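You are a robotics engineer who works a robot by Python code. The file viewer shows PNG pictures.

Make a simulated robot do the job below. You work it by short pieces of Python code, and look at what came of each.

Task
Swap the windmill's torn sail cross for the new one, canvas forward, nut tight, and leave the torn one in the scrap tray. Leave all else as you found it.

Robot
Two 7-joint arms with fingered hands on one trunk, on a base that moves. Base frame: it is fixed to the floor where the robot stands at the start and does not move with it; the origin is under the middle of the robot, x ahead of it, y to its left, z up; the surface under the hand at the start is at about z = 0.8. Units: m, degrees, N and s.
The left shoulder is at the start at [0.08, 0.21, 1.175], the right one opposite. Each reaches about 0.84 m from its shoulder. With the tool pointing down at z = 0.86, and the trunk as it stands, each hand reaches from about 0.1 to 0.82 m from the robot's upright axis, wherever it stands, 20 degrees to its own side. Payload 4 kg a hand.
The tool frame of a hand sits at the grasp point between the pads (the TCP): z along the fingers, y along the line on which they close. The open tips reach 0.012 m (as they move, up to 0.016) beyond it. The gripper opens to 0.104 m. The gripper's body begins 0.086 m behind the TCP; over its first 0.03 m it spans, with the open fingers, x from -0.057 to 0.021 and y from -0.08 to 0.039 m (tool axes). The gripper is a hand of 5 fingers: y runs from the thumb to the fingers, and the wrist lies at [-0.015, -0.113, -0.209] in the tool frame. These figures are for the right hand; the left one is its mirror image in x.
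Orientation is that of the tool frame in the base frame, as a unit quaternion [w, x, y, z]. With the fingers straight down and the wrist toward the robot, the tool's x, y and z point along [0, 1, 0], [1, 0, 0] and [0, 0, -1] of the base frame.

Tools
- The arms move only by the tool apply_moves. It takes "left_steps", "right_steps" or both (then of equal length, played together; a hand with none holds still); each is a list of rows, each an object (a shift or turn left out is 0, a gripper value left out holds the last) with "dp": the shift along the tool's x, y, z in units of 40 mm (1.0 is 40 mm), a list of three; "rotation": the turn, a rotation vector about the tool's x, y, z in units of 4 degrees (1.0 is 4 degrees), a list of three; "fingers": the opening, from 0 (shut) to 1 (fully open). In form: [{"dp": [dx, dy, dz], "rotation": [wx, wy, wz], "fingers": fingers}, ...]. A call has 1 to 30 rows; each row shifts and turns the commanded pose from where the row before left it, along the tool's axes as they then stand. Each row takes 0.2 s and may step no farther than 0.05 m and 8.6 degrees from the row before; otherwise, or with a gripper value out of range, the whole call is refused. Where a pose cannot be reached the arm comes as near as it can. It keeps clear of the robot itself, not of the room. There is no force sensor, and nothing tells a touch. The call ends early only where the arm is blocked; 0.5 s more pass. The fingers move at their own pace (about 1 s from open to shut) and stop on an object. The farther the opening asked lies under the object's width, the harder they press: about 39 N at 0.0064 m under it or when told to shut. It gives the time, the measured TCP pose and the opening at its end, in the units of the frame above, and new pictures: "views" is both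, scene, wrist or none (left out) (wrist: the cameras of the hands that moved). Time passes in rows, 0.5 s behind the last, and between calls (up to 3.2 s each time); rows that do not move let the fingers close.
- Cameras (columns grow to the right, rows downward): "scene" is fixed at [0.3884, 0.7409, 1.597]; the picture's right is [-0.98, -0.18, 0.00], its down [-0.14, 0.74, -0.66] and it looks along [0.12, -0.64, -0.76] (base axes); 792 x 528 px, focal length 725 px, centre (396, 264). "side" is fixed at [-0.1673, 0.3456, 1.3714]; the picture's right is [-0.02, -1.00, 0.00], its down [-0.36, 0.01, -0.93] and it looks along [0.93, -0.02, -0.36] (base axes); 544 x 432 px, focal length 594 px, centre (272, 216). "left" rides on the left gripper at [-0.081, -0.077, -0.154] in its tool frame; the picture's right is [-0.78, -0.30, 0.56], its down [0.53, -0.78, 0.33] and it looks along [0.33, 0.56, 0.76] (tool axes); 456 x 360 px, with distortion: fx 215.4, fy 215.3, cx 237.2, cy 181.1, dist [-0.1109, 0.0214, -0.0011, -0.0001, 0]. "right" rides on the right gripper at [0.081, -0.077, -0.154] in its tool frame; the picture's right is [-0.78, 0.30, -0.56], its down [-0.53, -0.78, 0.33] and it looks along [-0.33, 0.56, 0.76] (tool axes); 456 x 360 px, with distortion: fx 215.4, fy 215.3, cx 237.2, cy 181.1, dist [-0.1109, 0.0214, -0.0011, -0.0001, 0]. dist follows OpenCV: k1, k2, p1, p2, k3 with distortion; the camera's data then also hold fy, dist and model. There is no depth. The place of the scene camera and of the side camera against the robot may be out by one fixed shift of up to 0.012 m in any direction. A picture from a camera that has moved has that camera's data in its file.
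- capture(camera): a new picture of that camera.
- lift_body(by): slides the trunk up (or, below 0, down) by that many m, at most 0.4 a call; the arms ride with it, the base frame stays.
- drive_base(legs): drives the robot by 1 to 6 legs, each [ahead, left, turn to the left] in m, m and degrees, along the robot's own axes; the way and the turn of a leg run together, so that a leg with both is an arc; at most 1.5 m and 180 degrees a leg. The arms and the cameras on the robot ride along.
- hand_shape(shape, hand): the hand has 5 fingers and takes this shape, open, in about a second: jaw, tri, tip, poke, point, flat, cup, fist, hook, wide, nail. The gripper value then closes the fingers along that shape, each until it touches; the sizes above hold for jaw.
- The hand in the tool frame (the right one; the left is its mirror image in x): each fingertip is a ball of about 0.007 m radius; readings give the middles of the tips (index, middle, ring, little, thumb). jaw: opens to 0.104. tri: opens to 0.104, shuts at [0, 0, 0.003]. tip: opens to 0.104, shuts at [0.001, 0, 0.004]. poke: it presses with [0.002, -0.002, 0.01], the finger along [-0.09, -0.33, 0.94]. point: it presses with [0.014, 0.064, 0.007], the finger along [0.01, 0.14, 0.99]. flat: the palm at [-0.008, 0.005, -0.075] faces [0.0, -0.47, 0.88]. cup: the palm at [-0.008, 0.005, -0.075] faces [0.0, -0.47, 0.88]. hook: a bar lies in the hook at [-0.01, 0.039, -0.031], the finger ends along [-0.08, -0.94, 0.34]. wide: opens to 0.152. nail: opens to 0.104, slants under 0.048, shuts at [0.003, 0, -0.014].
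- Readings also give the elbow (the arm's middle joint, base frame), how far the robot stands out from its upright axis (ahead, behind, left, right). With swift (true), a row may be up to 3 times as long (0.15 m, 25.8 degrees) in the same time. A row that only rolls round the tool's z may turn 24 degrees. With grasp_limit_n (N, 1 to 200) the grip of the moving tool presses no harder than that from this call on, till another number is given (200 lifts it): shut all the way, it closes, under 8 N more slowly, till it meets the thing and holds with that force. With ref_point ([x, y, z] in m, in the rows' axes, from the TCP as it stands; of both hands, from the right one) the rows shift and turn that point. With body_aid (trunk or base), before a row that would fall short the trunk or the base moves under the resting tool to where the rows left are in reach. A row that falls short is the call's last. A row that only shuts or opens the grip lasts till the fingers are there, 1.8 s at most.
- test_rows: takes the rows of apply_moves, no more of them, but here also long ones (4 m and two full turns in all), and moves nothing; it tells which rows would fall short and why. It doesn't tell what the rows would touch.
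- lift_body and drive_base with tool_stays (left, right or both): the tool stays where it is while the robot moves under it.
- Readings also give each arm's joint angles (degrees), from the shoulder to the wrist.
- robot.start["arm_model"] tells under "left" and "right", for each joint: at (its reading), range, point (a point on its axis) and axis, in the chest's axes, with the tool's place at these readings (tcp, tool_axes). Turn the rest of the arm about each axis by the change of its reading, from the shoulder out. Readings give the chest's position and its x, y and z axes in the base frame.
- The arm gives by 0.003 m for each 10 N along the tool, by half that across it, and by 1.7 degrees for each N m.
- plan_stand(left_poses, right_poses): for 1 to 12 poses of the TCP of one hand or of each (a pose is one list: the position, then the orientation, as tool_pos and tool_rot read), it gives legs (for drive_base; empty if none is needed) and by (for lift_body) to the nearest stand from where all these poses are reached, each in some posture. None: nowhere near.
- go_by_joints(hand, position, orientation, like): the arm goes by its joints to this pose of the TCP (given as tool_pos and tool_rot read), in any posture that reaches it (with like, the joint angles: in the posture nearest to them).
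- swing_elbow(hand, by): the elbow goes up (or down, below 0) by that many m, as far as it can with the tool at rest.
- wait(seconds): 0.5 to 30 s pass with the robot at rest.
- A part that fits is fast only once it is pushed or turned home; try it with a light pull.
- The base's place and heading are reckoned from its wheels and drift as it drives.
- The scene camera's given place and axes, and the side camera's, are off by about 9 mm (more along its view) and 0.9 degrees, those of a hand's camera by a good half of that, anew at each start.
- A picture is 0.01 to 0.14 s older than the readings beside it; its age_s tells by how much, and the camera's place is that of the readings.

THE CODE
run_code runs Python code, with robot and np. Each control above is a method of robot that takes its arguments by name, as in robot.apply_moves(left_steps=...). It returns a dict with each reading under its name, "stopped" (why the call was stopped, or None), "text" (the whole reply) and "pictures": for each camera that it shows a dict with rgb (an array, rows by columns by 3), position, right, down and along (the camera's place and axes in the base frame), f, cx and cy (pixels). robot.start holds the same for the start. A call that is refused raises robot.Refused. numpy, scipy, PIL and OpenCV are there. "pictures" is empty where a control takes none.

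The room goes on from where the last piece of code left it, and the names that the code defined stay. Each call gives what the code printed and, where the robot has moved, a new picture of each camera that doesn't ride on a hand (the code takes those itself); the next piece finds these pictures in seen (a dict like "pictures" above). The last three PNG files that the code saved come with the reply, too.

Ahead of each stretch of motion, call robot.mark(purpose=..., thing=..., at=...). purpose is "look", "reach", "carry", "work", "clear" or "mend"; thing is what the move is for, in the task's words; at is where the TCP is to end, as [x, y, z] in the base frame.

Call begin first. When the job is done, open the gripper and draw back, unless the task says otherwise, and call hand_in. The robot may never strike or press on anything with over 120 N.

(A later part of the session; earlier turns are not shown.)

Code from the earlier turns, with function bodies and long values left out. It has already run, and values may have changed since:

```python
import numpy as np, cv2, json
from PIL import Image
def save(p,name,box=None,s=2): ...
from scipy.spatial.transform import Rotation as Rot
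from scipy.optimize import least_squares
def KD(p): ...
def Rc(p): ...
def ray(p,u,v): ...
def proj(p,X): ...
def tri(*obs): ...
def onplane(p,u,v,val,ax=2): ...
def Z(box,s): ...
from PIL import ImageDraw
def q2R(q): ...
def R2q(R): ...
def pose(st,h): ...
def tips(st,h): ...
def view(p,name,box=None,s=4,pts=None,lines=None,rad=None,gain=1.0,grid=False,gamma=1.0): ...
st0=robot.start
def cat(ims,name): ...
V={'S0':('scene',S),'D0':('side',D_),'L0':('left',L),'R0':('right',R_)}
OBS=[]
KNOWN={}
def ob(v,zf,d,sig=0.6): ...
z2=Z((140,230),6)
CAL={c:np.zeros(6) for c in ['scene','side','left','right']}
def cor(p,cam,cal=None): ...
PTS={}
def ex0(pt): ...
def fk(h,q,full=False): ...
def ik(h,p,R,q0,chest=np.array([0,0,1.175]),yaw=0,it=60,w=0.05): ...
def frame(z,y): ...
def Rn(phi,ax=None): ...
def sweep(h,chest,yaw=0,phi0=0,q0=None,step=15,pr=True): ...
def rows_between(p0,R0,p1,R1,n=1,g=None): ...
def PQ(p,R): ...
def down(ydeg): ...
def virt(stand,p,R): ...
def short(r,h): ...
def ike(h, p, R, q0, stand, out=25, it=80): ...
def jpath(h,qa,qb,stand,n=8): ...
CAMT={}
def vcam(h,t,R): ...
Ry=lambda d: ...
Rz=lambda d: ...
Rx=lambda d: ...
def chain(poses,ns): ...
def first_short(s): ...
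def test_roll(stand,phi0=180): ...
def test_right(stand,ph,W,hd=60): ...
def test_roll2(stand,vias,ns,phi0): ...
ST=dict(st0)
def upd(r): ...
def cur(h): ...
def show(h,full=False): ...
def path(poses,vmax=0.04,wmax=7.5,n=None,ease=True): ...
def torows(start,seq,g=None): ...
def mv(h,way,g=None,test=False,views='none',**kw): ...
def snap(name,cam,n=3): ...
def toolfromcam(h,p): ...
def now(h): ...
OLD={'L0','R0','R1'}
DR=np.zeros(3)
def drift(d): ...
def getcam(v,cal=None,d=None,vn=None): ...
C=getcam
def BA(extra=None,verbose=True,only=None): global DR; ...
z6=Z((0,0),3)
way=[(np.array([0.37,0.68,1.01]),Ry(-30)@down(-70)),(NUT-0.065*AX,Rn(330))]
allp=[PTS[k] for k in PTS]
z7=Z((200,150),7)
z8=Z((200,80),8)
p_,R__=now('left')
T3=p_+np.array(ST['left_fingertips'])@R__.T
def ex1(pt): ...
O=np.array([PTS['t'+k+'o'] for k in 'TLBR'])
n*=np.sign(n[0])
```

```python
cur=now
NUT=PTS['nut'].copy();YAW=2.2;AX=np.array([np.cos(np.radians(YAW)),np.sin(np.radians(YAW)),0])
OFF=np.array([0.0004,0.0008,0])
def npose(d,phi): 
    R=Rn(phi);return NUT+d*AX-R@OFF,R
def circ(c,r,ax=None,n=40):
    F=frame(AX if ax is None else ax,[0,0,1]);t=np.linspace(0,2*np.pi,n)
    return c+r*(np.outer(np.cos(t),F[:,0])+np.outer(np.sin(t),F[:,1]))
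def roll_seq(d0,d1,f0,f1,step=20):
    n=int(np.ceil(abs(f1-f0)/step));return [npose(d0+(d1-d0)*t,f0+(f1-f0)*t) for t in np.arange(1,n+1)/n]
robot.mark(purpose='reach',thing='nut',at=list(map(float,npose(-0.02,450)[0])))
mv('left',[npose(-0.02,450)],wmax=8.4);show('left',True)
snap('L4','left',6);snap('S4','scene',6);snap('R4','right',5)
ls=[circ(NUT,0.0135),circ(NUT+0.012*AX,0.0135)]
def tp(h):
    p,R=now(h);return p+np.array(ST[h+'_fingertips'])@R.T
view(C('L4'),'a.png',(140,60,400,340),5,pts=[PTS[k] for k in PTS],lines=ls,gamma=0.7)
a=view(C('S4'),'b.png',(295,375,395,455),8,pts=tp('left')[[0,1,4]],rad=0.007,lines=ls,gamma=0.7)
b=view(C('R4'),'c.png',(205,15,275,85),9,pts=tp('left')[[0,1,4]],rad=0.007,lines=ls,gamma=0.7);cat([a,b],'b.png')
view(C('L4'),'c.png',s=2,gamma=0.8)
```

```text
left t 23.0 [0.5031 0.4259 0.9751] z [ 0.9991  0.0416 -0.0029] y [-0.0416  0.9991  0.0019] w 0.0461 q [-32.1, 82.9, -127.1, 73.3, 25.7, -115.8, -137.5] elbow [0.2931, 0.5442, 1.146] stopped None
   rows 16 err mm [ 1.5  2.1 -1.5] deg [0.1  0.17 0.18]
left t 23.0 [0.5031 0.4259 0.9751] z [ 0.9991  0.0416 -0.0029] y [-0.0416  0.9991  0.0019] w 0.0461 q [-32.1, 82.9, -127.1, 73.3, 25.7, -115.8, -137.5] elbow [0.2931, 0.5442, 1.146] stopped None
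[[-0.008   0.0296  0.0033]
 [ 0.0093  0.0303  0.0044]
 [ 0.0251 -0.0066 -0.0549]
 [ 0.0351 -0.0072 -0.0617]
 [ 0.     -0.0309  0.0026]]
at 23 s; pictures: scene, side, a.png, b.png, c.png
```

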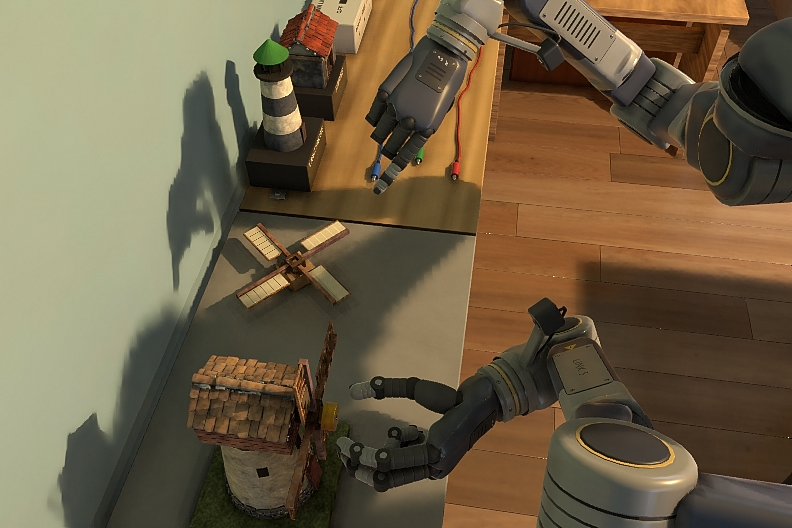

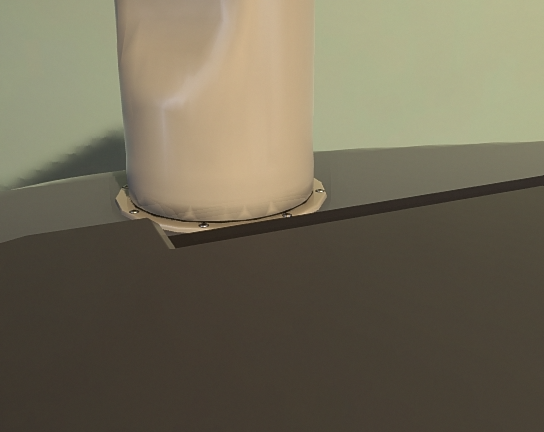

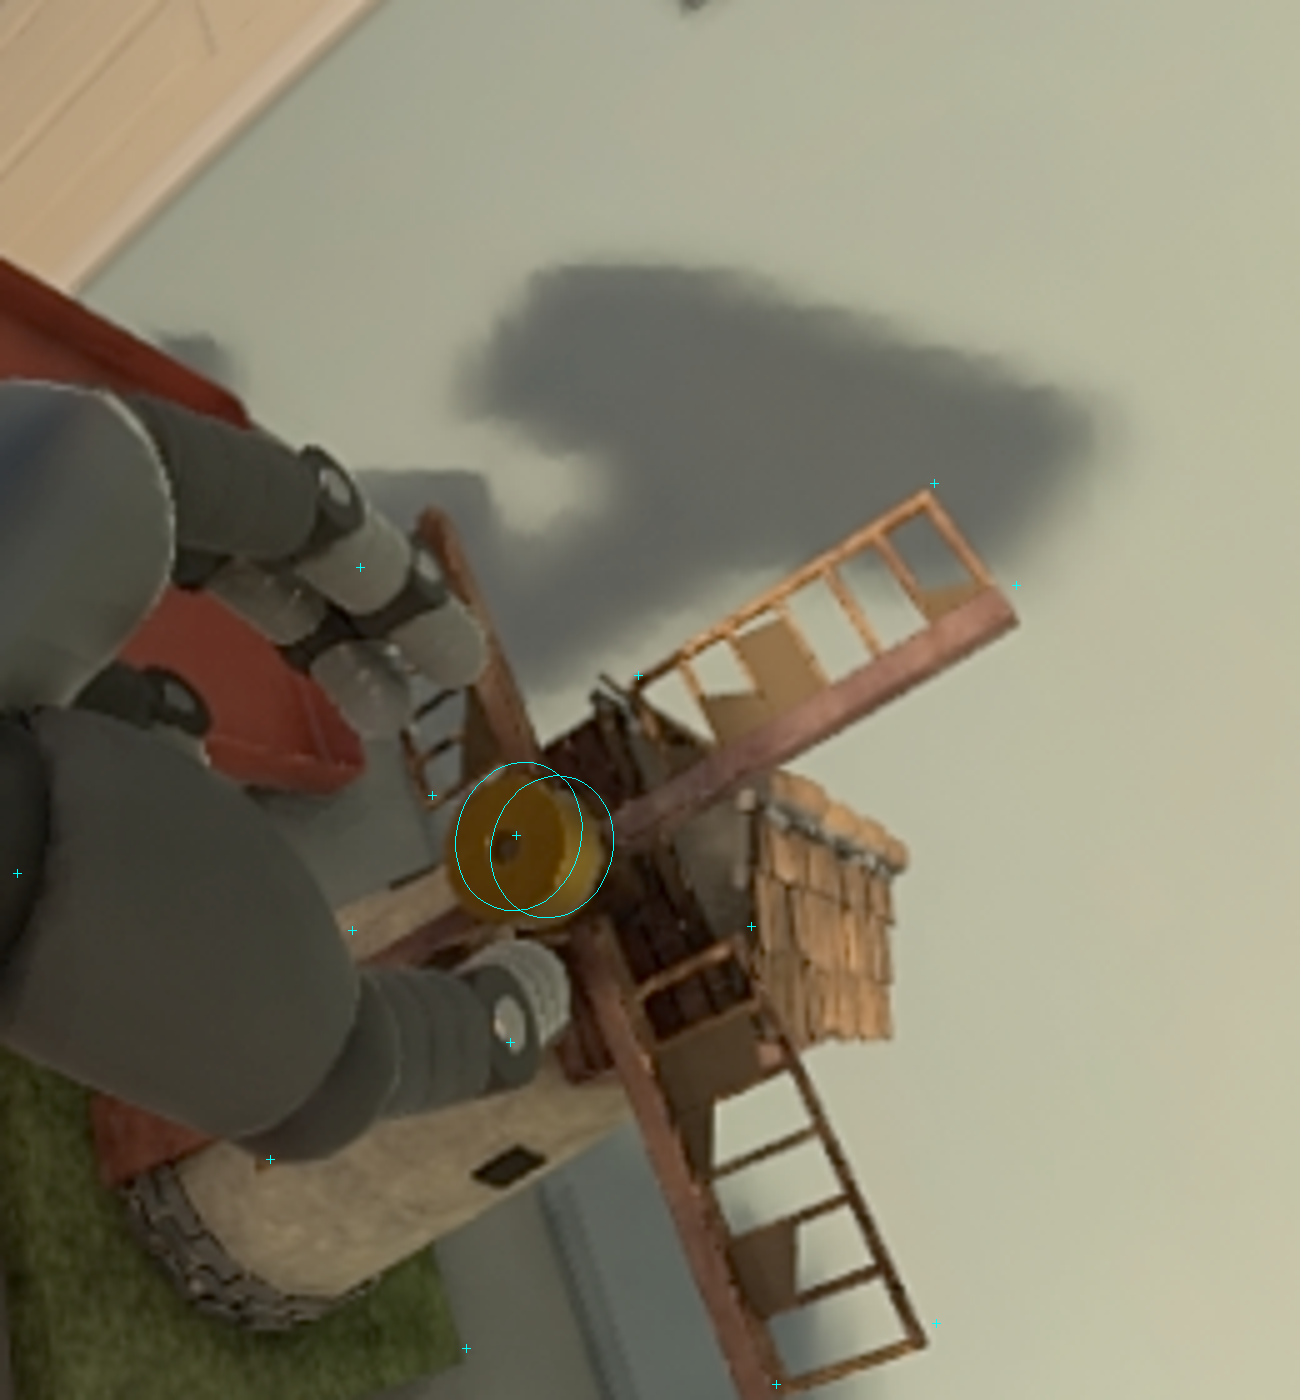

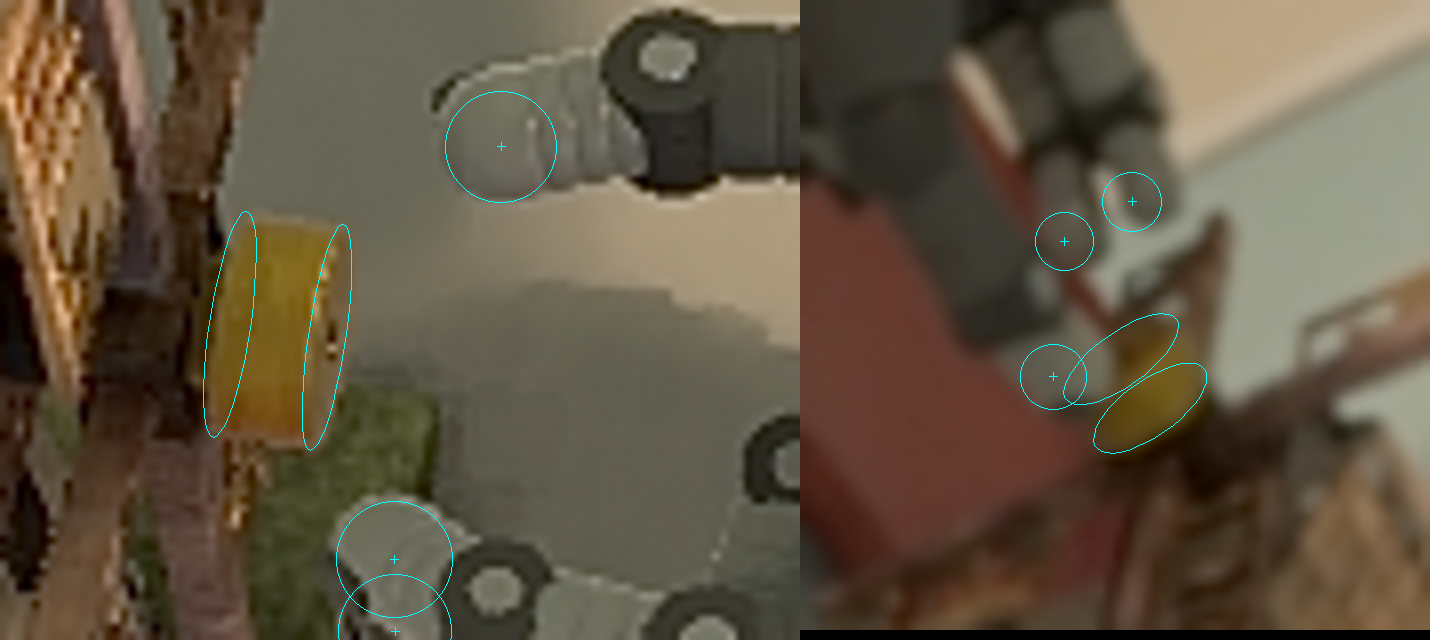

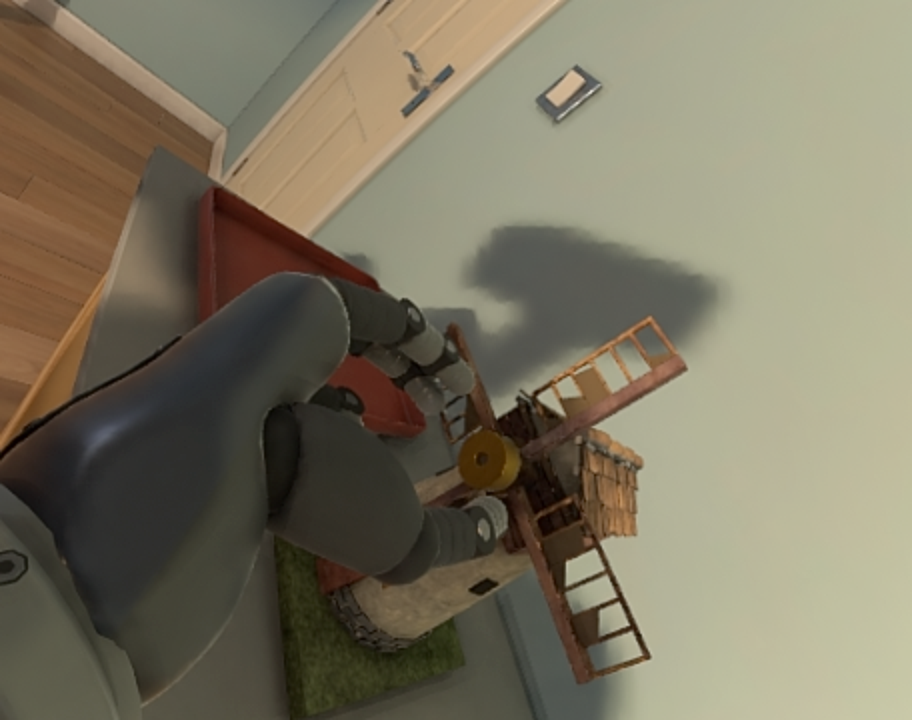

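```python
print(now('left')[0],now('right')[0],[ST[k] for k in['chest position','chest axes','robot x, y, heading','right_tool_pos']])
z9=Z((140,60),5)
ob('L4',z9,{'nut':(505,849),'tTo':(929,490),'tTi':(633,688),'tRo':(926,1345),'tRi':(738,943),'tLi':(427,808),'bBR':(462,1362)},0.5)
T4=tp('left')
for i,n in enumerate(['ix','mid','ring','lit','th']): KNOWN['L4'+n]=T4[i]
ob('S4',Z((295,375),8),{'L4th':(497,133),'L4mid':(388,550)},0.8)
BA(ex1,only=['nut','tTo','tLo','tBo','tRo','nh'])
ls=[circ(PTS['nut'],0.0135),circ(PTS['nut']+0.012*AX,0.0135)]
a=view(C('L4'),'a.png',(200,170,280,270),8,pts=tp('left')[[0,1,4]],rad=0.007,lines=ls,gamma=0.6)
b=view(C('L3'),'a.png',(205,170,295,270),8,pts=T3[[0,1,4]],rad=0.007,lines=ls,gamma=0.6);cat([a,b],'a.png')
for v in['L3','L4']:
    t,R=toolfromcam('left',V[v][1]);print(v,t,R.T@(PTS['nut']-t))
```

```text
[0.5031 0.4259 0.9751] [0.5217 0.1032 1.0319] [[0.0042, 0.3513, 1.1711], [[0.9239, 0.3827, -0.002], [-0.3827, 0.9239, 0.0019], [0.0025, -0.001, 1.0]], [-0.0004, 0.3522, 22.6], [0.5225, 0.1037, 1.0292]]
scene [ -1.5   2.5 -13.3] [-0.34 -1.05  0.06]
side [-1.6 -8.5 11.7] [ 0.09 -0.59 -0.15]
left [3.9 0.2 8. ] [0.05 0.79 0.24]
right [-1.7 -0.3 -5.3] [-0.06 -0.25 -0.08]
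drift [1.7468 5.0827] 0.46100168240023126
nh [0.6659 0.129  0.8421] [1.3 0.8 1.3]
nut [0.5217 0.4252 0.9745] [0.6 0.3 0.4]
tBo [0.5458 0.3988 0.8804] [1.  0.5 0.6]
tLo [0.5401 0.5204 0.9481] [0.8 0.4 0.6]
tRo [0.5485 0.3314 1.0009] [0.6 0.4 0.4]
tTo [0.5435 0.4532 1.069 ] [0.5 0.4 0.4]
rms 1.0723871328685186 [('L0', 'L0ring', array([-1.6,  0.7])), ('L3', 'L3ix', array([-0.9,  1.6])), ('L3', 'L3mid', array([-0.3,  1.7])), ('R1', 'bBR', array([0.4, 2.3])), ('S3', 'L3th', array([ 1.5, -1.3])), ('S3', 'L3mid', array([-0.1, -1.9])), ('S4', 'L4mid', array([0.7, 9.3]))]
L3 [0.4573 0.4212 0.9769] [-0.0029  0.0015  0.0644]
L4 [0.5031 0.4259 0.9751] [ 0.0005 -0.0015  0.0185]
at 23 s; pictures: a.png
```

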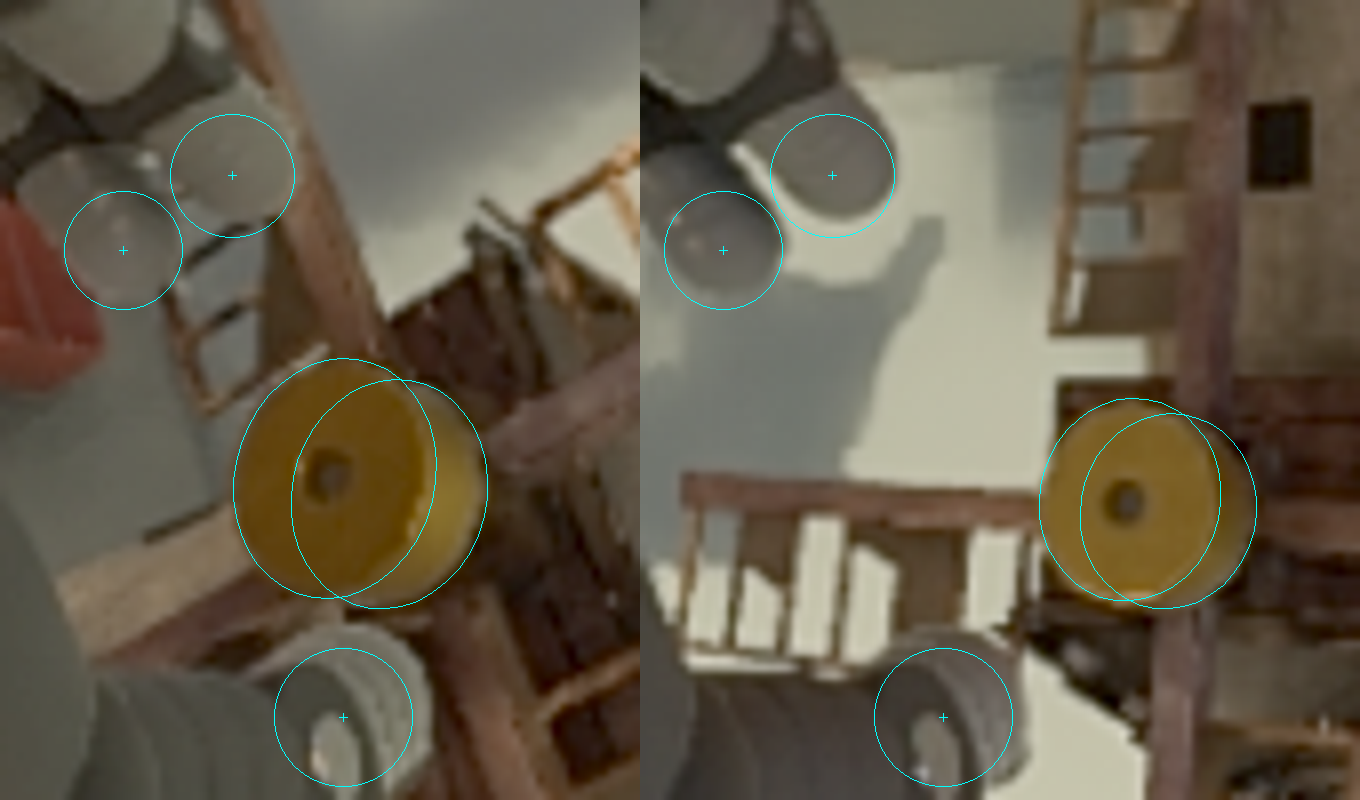

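```python
from scipy.sparse import lil_matrix
STA={}   # station -> [hand,t,R,tips(tool)]
DEL={}
def station(name):
    h,p=V[name];t,R=toolfromcam(h,p);st=p.get('st',st0)
    STA[name]=(h,t,R,np.array(st[h+'_fingertips']));DEL.setdefault(name,np.zeros(6))
for n in['L0','R0','R1','R2','R3','L3','L4']: station(n)
TIPN=['ix','mid','ring','lit','th']
def spose(name,d=None,dl=None):
    h,t,R,_=STA[name];e=DEL[name] if dl is None else dl
    t=t+e[:3];R=Rot.from_rotvec(e[3:]).as_matrix()@R
    if name in OLD:
        Rd,td=drift(DR if d is None else d);t=Rd@t+td;R=Rd@R
    return t,R
def getcam(v,cal=None,d=None,dl=None):
    cam,p=V[v]
    if cam in('scene','side'): return cor(p,cam,cal)
    if v not in STA: station(v)
    t,R=spose(v,d,dl);a,B,_=CAMT[cam];q=dict(p);q['position']=t+R@a;q['right'],q['down'],q['along']=(R@B).T
    return cor(q,cam,cal)
C=getcam
def istip(n): 
    for s in STA:
        if n.startswith(s) and n[len(s):] in TIPN: return s,TIPN.index(n[len(s):])
def stips(name):
    t,R=spose(name);return t+STA[name][3]@R.T
def BA(extra=None,verbose=True,only=None,sp=0.001,sr=0.002):
    global DR
    cnt={}
    for o in OBS:
        cnt[o[1]]=cnt.get(o[1],0)+1
        if V[o[0]][0] in('left','right') and o[0] not in STA: station(o[0])
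    tipn={n:istip(n) for n in cnt if istip(n)}
    names=sorted(n for n in cnt if n not in tipn and cnt[n]>=2)
    for n in names:
        if n not in PTS: PTS[n]=tri(*[(getcam(o[0]),o[2],o[3]) for o in OBS if o[1]==n])[0]
    use=[o for o in OBS if o[1] in tipn or o[1] in names]
    vs=sorted({o[0] for o in use});byv={v:[o for o in use if o[0]==v] for v in vs}
    ss=sorted({v for v in vs if v in STA}|{s for s,_ in tipn.values()})
    cams=list(CAL);k0=27+6*len(ss)
    x0=np.concatenate([CAL[c] for c in cams]+[DR]+[DEL[s] for s in ss]+[PTS[n] for n in names])
    UV={v:np.array([o[2:4] for o in byv[v]]) for v in vs};SG={v:np.array([o[4] for o in byv[v]])[:,None] for v in vs}
    def f(x,ret=False):
        cal={c:x[6*i:6*i+6] for i,c in enumerate(cams)};d=x[24:27];dl={s:x[27+6*i:33+6*i] for i,s in enumerate(ss)}
        pt={n:x[k0+3*i:k0+3+3*i] for i,n in enumerate(names)}
        sp_={s:spose(s,d,dl[s]) for s in ss}
        for n,(s,i) in tipn.items(): pt[n]=sp_[s][0]+sp_[s][1]@STA[s][3][i]
        r=[];rep=[]
        for v in vs:
            e=proj(getcam(v,cal,d,dl.get(v)),[pt[o[1]] for o in byv[v]])-UV[v]
            r.append((e/SG[v]).ravel())
            if ret: rep+=[(v,o[1],ee) for o,ee in zip(byv[v],e)]
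        for c in cams:
            s=(0.01,0.015) if c in('scene','side') else (0.004,0.008)
            r.append(cal[c][:3]/s[0]);r.append(cal[c][3:]/s[1])
        for s in ss: r.append(dl[s][:3]/sp);r.append(dl[s][3:]/sr)
        r.append(d/0.02)
        if extra: r.append(np.array(extra(pt)))
        if ret: return cal,d,dl,pt,rep
        return np.concatenate(r)
    so=least_squares(f,x0,loss='soft_l1',f_scale=2,x_scale=0.01,max_nfev=12)
    cal,DR,dl,pt,rep=f(so.x,True)
    CAL.update(cal);PTS.update({n:pt[n] for n in names});DEL.update(dl)
    sd=np.sqrt(np.diag(np.linalg.inv(so.jac.T@so.jac)))
    if verbose:
        for c in cams: print(c,(CAL[c][:3]*1000).round(1),np.degrees(CAL[c][3:]).round(2))
        print('drift',DR[:2]*1000,np.degrees(DR[2]))
        for s in ss: print(s,(DEL[s][:3]*1000).round(1),np.degrees(DEL[s][3:]).round(2),end=' | ')
        print()
        for i,n in enumerate(names):
            if only is None or n in only: print(n,PTS[n],(sd[k0+3*i:k0+3+3*i]*1000).round(1))
        print('rms',np.sqrt(np.mean([e@e for _,_,e in rep])),[(v,n,e.round(1)) for v,n,e in rep if e@e>2.5])
OBS[:]=[o for o in OBS if o[1] not in('L4mid','L3ix') and not(o[0]=='L3' and o[1]=='L3mid')]
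ob('S4',Z((295,375),8),{'L4mid':(388,550)},0.8) if False else None
ob('L3',Z((205,170),8),{'L3ix':(197,156),'L3mid':(91,233)},0.6)
ob('S4',Z((295,375),8),{'L4mid':(388,550)},0.8)
print(proj(C('S4'),stips('L4')),Z((295,375),8)(388,550))
```

```text
[[343.656  443.5472]
 [343.683  452.5171]
 [410.8746 433.573 ]
 [417.7039 438.665 ]
 [356.9888 392.0491]] (343.0, 443.25)
at 23 s; pictures: none, as the robot has not moved
```

```python
OBS[:]=[o for o in OBS if o[1]!='L4mid']
ob('S4',Z((295,375),8),{'L4ix':(388,550)},0.8)
import time;t0=time.time()
BA(ex1,only=['nut','tTo','tLo','tBo','tRo','nh']);print(time.time()-t0)
for v in['L3','L4']:
    t,R=spose(v);print(v,t,R.T@(PTS['nut']-t))
ls=[circ(PTS['nut'],0.013),circ(PTS['nut']+0.012*AX,0.013)]
a=view(C('L4'),'a.png',(200,170,280,270),8,pts=stips('L4')[[0,1,4]],rad=0.007,lines=ls,gamma=0.6)
b=view(C('S4'),'a.png',(295,375,385,475),8,pts=stips('L4')[[0,1,4]],rad=0.007,lines=ls,gamma=0.6);cat([a,b],'a.png')
```

```text
scene [ -4.3   1.2 -13. ] [-0.38 -0.81  0.27]
side [-1.1 -8.4  8.4] [ 0.16 -0.52  0.03]
left [3.8 1.9 6.9] [0.22 0.61 0.33]
right [-1.7 -0.3 -6.5] [-0.15 -0.22  0.06]
drift [1.5649 4.5278] 0.22829017191684925
L0 [-0.1 -0.6 -0.1] [-0.    0.01 -0.04] | L3 [ 0.  -0.1 -0.6] [-0.02 -0.01  0.03] | L4 [0.8 0.3 2.2] [-0.01  0.    0.03] | R0 [-0.1 -0.1  0.4] [-0.03  0.01  0.04] | R1 [ 0.2  0.7 -0.2] [ 0.05 -0.01 -0.02] | R2 [-0.4 -0.1 -0.8] [ 0.01  0.06 -0.03] | R3 [-0.5 -0.1 -0.4] [-0.03 -0.01  0.02] | 
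nh [0.6644 0.1275 0.8426] [1.6 1.1 1.6]
nut [0.522  0.4244 0.9754] [0.9 0.7 0.8]
tBo [0.5456 0.3981 0.881 ] [1.2 0.9 1. ]
tLo [0.5409 0.5198 0.9489] [1.1 0.9 0.9]
tRo [0.5482 0.3305 1.0019] [0.9 0.7 0.7]
tTo [0.5439 0.4523 1.0701] [0.9 0.8 0.8]
rms 0.6552977929464039 [('R1', 'bBR', array([0.3, 2.1])), ('S3', 'L3th', array([ 2. , -0.1]))]
2.2119357585906982
L3 [0.4573 0.421  0.9764] [-0.0015  0.0006  0.0647]
L4 [0.5039 0.4262 0.9772] [ 0.0018 -0.0025  0.018 ]
at 23 s; pictures: a.png
```

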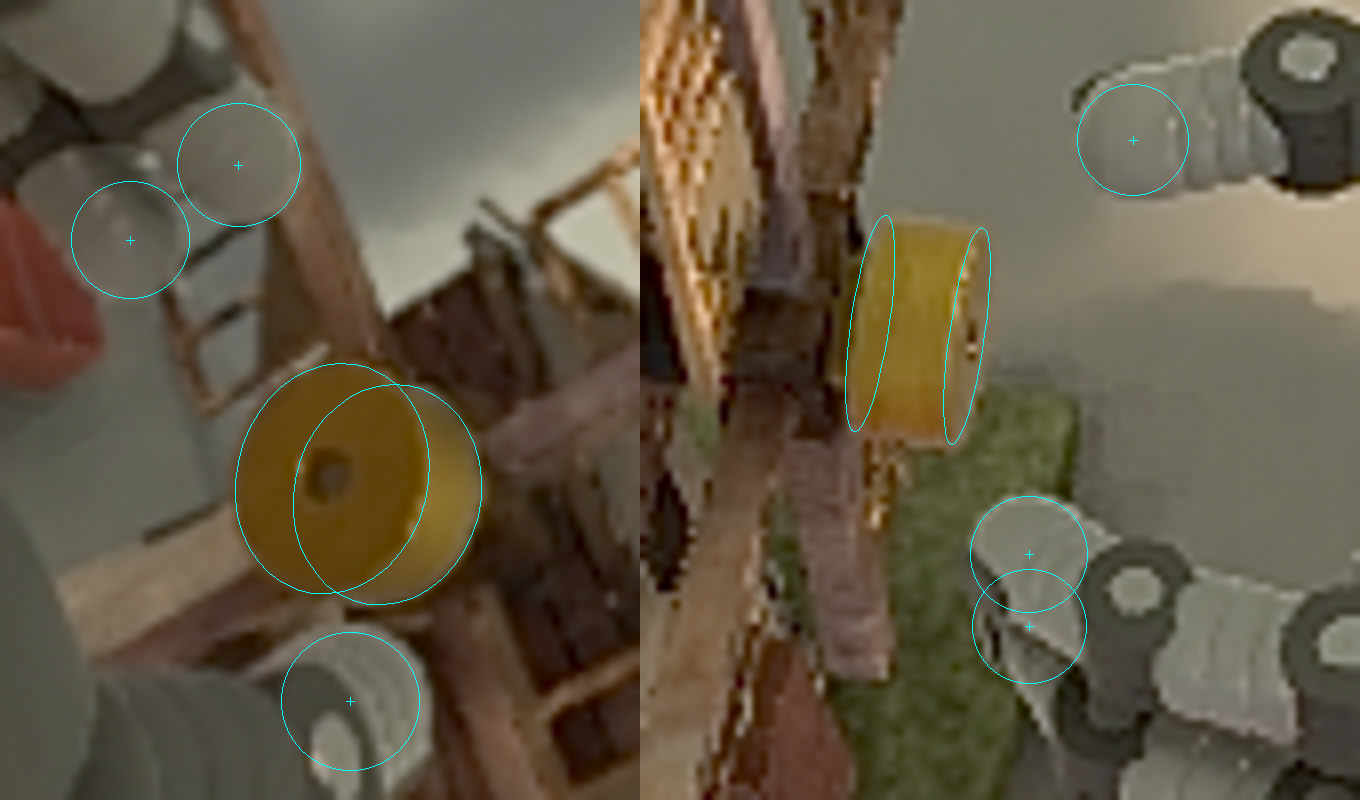

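```python
def rel(dp=(0,0,0),rot=(0,0,0),g=None):
    r={'dp':[float(x)/0.04 for x in dp],'rotation':[float(x)/4 for x in rot]}
    if g is not None:r['fingers']=float(g)
    return r
def go(h,rows,**kw):
    r=upd(robot.apply_moves(**{h+'_steps':rows},**kw));show(h);
    if r['stopped']: print(r['text'])
    return r
NUT=PTS['nut'].copy()
robot.mark(purpose='reach',thing='nut',at=list(map(float,npose(0.0025,450)[0])))
go('left',[rel((0.0014,-0.0033,0.012),g=0.38),rel((0,0,0.0085)),rel(g=0.0)],grasp_limit_n=30)
print(np.array(ST['left_fingertips']),now('left')[0])
def nutview(tag,d=0.0,cams=True):
    snap('L'+tag,'left',5);snap('S'+tag,'scene',5);station('L'+tag)
    ls=[circ(NUT-d*AX,0.013),circ(NUT+(0.012-d)*AX,0.013)]
    a=view(C('L'+tag),'a.png',(200,180,300,280),7,pts=stips('L'+tag)[[0,1,4]],rad=0.007,lines=ls,gamma=0.6)
    b=view(C('S'+tag),'a.png',(285,365,385,465),7,pts=stips('L'+tag)[[0,1,4]],rad=0.007,lines=ls,gamma=0.6);cat([a,b],'a.png')
nutview('5')
```

```text
left t 25.2 [0.5249 0.422  0.975 ] z [ 0.9991  0.0413 -0.0024] y [-0.0413  0.9991 -0.001 ] w 0.018 q [-33.3, 82.5, -127.8, 67.7, 25.9, -111.6, -138.6] elbow [0.2918, 0.5372, 1.1467] stopped None
[[-0.0101  0.0162  0.0045]
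 [ 0.0104  0.0184  0.0034]
 [ 0.0242 -0.0068 -0.0605]
 [ 0.0361 -0.0068 -0.0666]
 [-0.0005 -0.0164  0.0027]] [0.5249 0.422  0.975 ]
at 25 s; pictures: scene, side, a.png
```

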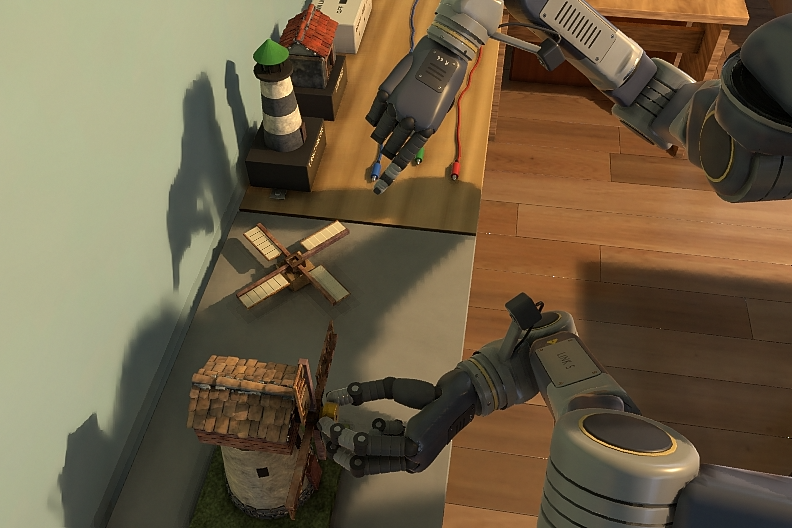

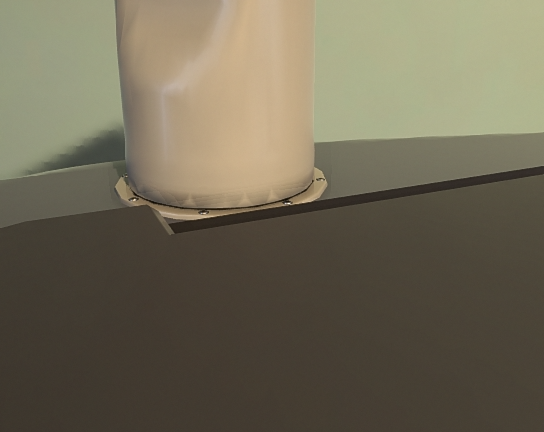

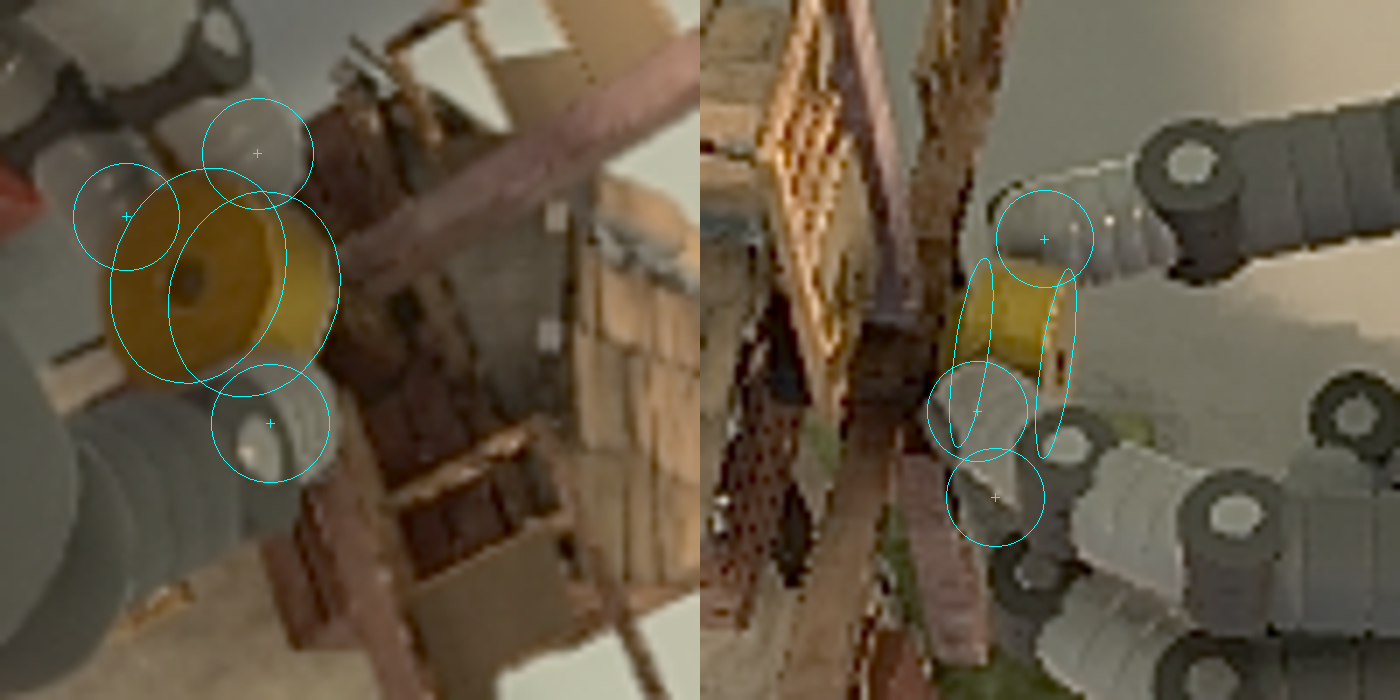

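```python
def tipcircle():
    T=np.array(ST['left_fingertips'])[[0,1,4],:2]
    so=least_squares(lambda x:np.linalg.norm(T-x[:2],axis=1)-x[2],[0,0,0.02]);return so.x
def inhand(v,u_,v_,z):
    t,R=spose(v);o,d=ray(C(v),u_,v_);o=R.T@(o-t);d=R.T@d;return o+d*(z-o[2])/d[2]
print(tipcircle(),[inhand('L5',*Z((200,180),7)(189,279),z) for z in(-0.002,-0.003,-0.004)])
REF=[0.0015,0.0015,0]
robot.mark(purpose='work',thing='nut',at=list(map(float,npose(0.0025,420)[0])))
go('left',[rel(rot=(0,0,-6)),rel(rot=(0,0,-12)),rel(rot=(0,0,-12))],ref_point=REF)
print(tipcircle(),np.array(ST['left_fingertips'])[[0,1,4]])
nutview('6')
view(C('L6'),'b.png',(140,60,400,340),4,pts=[PTS[k] for k in PTS],gamma=0.7)
```

```text
[0.0018 0.002  0.0185] [array([ 0.0012,  0.0028, -0.002 ]), array([ 0.0006,  0.0022, -0.003 ]), array([ 0.    ,  0.0017, -0.004 ])]
left t 26.3 [0.5238 0.4242 0.9778] z [0.9991 0.0415 0.0029] y [-0.0345  0.8646 -0.5013] w 0.0151 q [-24.9, 83.3, -114.1, 76.6, 26.4, -104.8, -122.3] elbow [0.2943, 0.5815, 1.1516] stopped None
[0.0021 0.0019 0.0177] [[-0.0116  0.0131  0.0031]
 [ 0.0089  0.0182  0.0039]
 [ 0.0056 -0.0154  0.0016]]
at 26 s; pictures: scene, side, a.png, b.png
```

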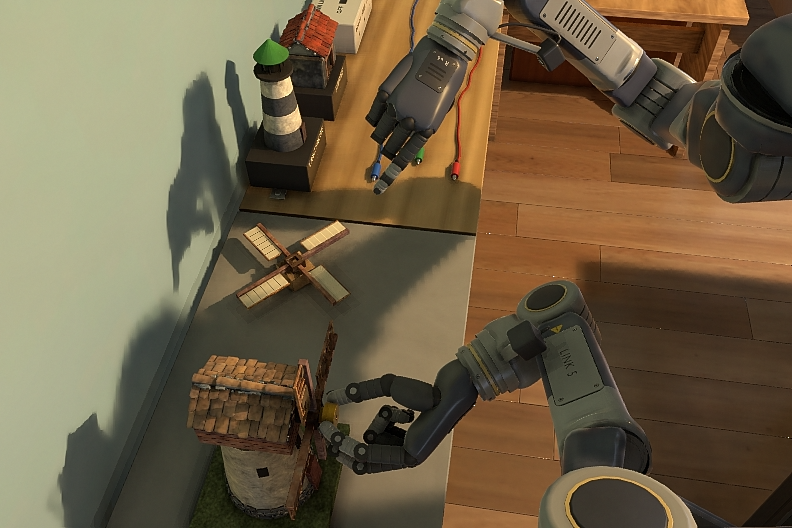

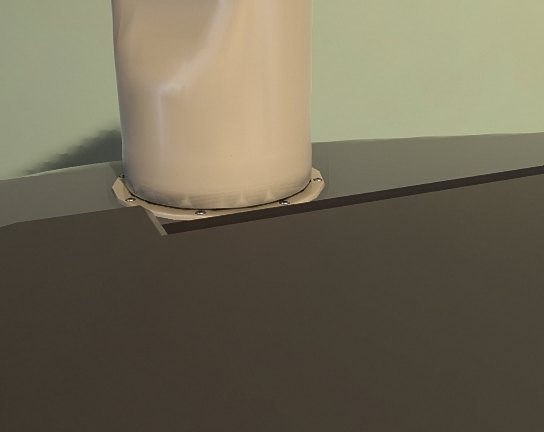

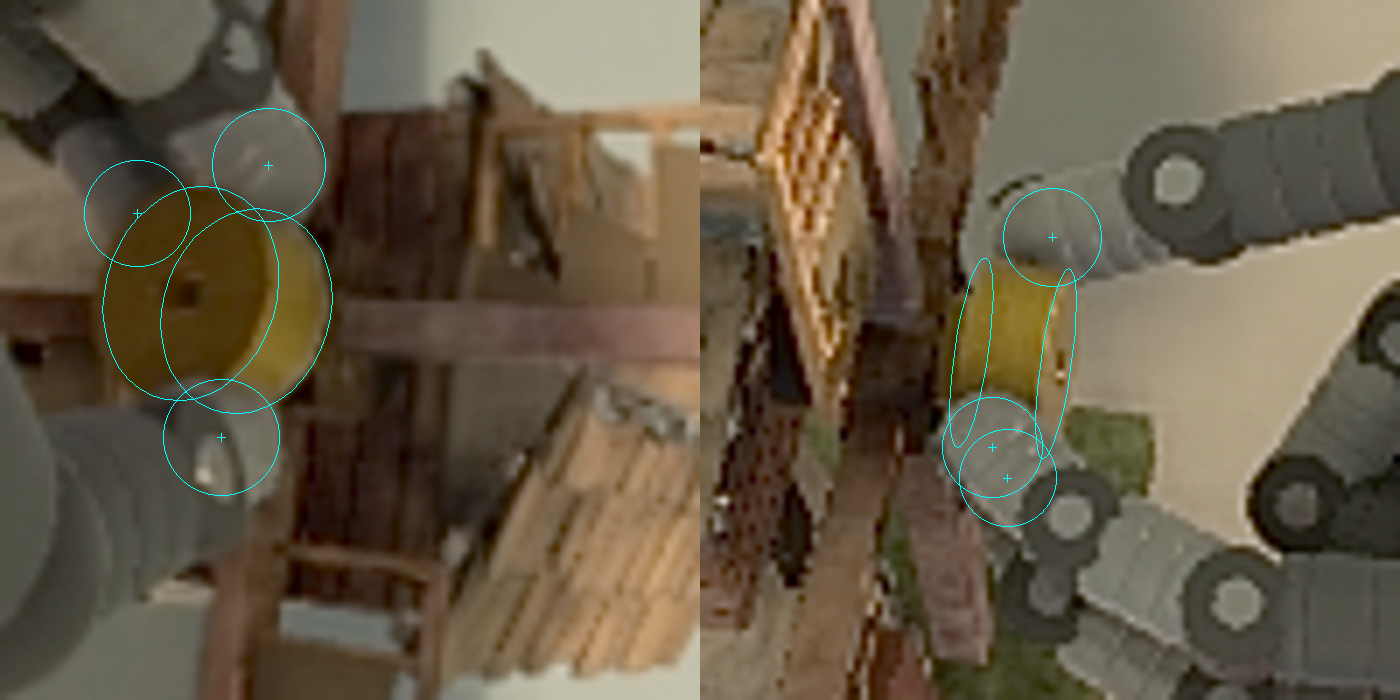

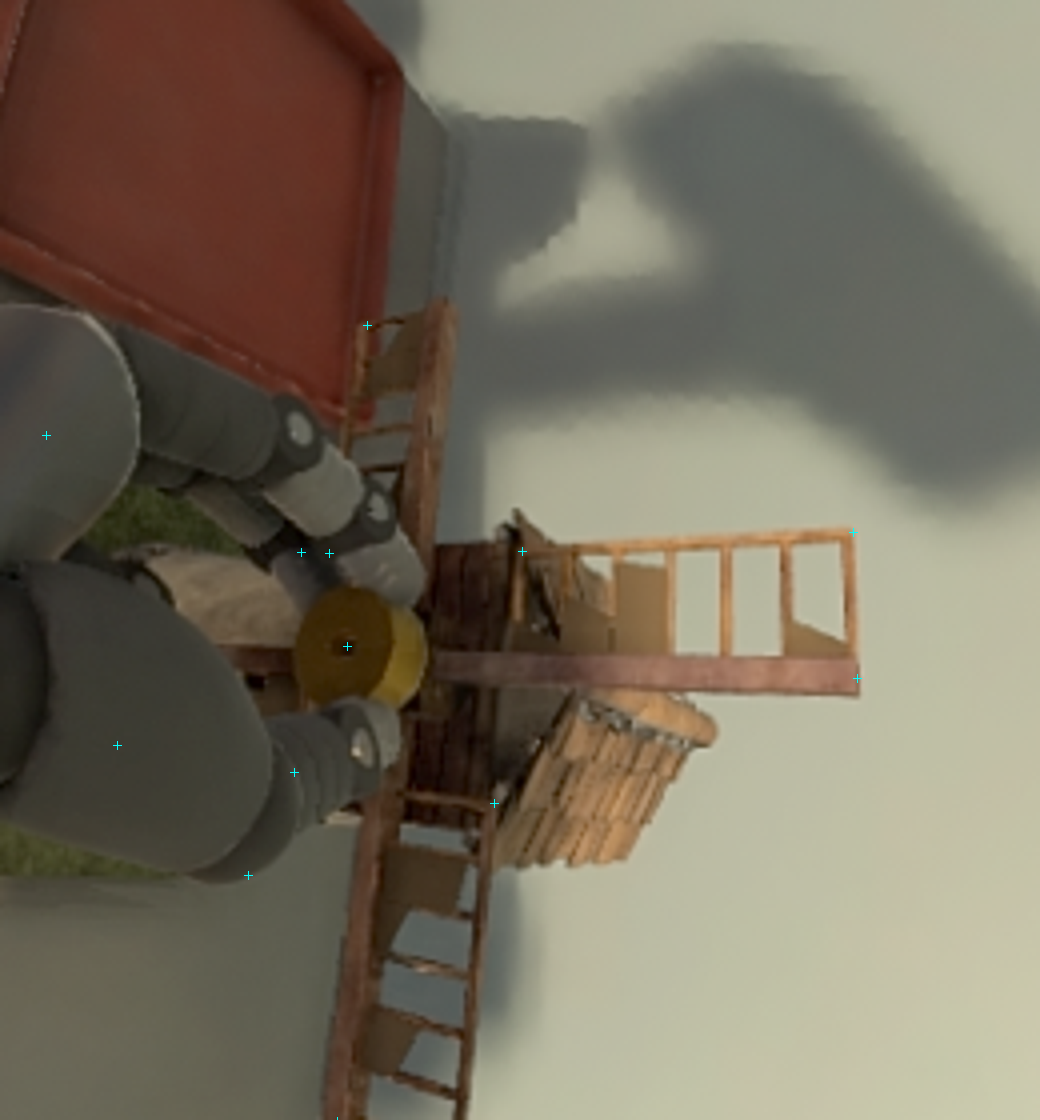

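```python
from scipy.ndimage import map_coordinates
def samp(p,X):
    uv=proj(p,X);return np.stack([map_coordinates(p['rgb'][...,c].astype(float),[uv[:,1],uv[:,0]],order=1) for c in range(3)],1)
ss=np.arange(-0.03,0.03,0.0001)
def prof(v,angs=(-20,-10,0,10)):
    p=C(v);d=p['position']-NUT;d-=AX*(d@AX);d/=np.linalg.norm(d);out=[]
    for a in angs:
        e=Rot.from_rotvec(AX*np.radians(a)).apply(d)
        out.append(samp(p,NUT+0.013*e+np.outer(ss,AX)))
    return np.mean(out,0)
def plotprof(vs,angs=(-20,-10,0,10),name='b.png'):
    im=Image.new('RGB',(1200,500),'white');d=ImageDraw.Draw(im);cols=['red','green','blue','black','orange','purple','cyan']
    for k in range(-30,31,2): d.line([600+k*20,0,600+k*20,500],fill=(220,220,220));d.text((600+k*20,0),str(k),fill='black')
    for v,c in zip(vs,cols):
        P_=prof(v,angs);y=P_[:,0]-P_[:,2]
        d.line(list(zip(600+ss*20000,450-y*3.2)),fill=c)
        m=y>0.5*(y.max()+15);i=np.where(m)[0];print(v,c,'edges mm',(ss[i[0]]*1000).round(2),(ss[i[-1]]*1000).round(2))
    im.save(name)
plotprof(['S3','S4','S5','S6'])
ims=[view(C(v),'a.png',(208,200,252,244),10,gamma=0.6,gain=1.5) for v in['L5','L6']]+[view(C('L4'),'a.png',(222,208,266,252),10,gamma=0.6,gain=1.5)];cat(ims,'a.png')
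```

```text
S3 red edges mm -30.0 29.9
S4 green edges mm -1.8 29.9
S5 blue edges mm -2.2 29.9
S6 black edges mm -30.0 29.9
at 26 s; pictures: b.png, a.png
```

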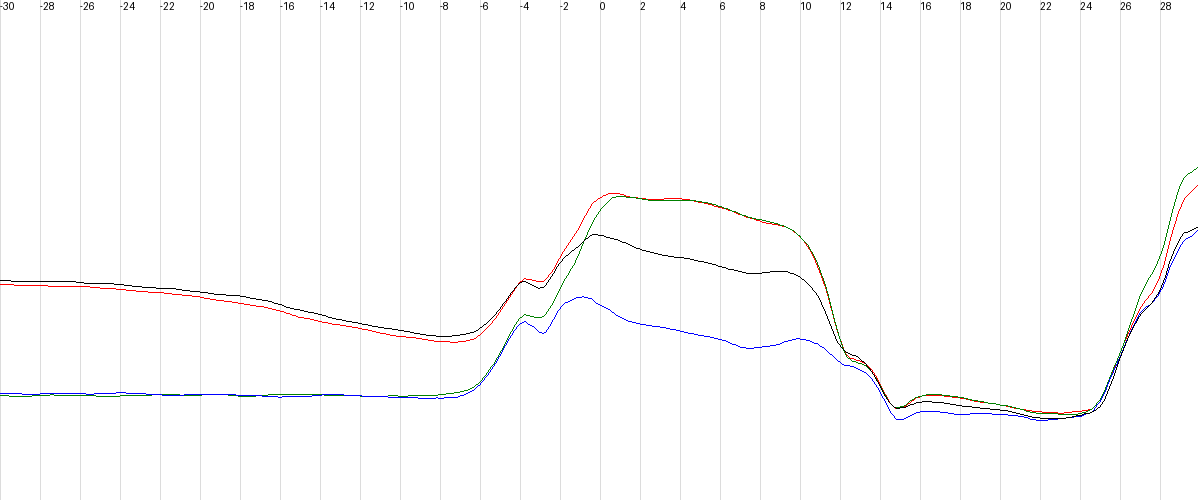

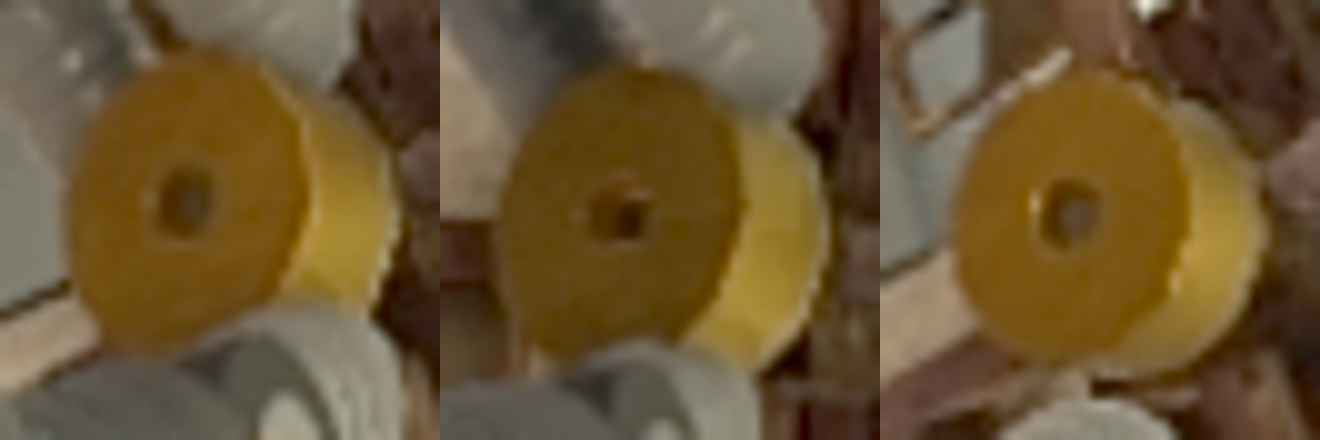

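```python
REF=[0.0018,0.002,0]
robot.mark(purpose='work',thing='nut',at=list(map(float,npose(0.0025,360)[0])))
go('left',[rel(rot=(0,0,-15),g=0)]*4,ref_point=REF,grasp_limit_n=200)
print(tipcircle(),np.array(ST['left_fingertips'])[[0,1,4]])
nutview('7')
plotprof(['S4','S6','S7'],angs=(-50,-40,-30))
```

```text
left t 27.6 [0.5255 0.4248 0.9783] z [ 0.9992  0.0411 -0.003 ] y [-0.0026 -0.0085 -1.    ] w 0.0137 q [-1.8, 75.8, -94.8, 95.5, 22.6, -78.1, -94.1] elbow [0.2607, 0.7015, 1.105] stopped None
[-0.0003  0.002   0.0172] [[-0.0105  0.0158  0.0033]
 [ 0.014   0.0116  0.0016]
 [-0.0102 -0.0121  0.0013]]
S4 red edges mm -1.8 29.9
S6 green edges mm -30.0 29.9
S7 blue edges mm -27.3 29.9
at 28 s; pictures: scene, side, a.png, b.png
```

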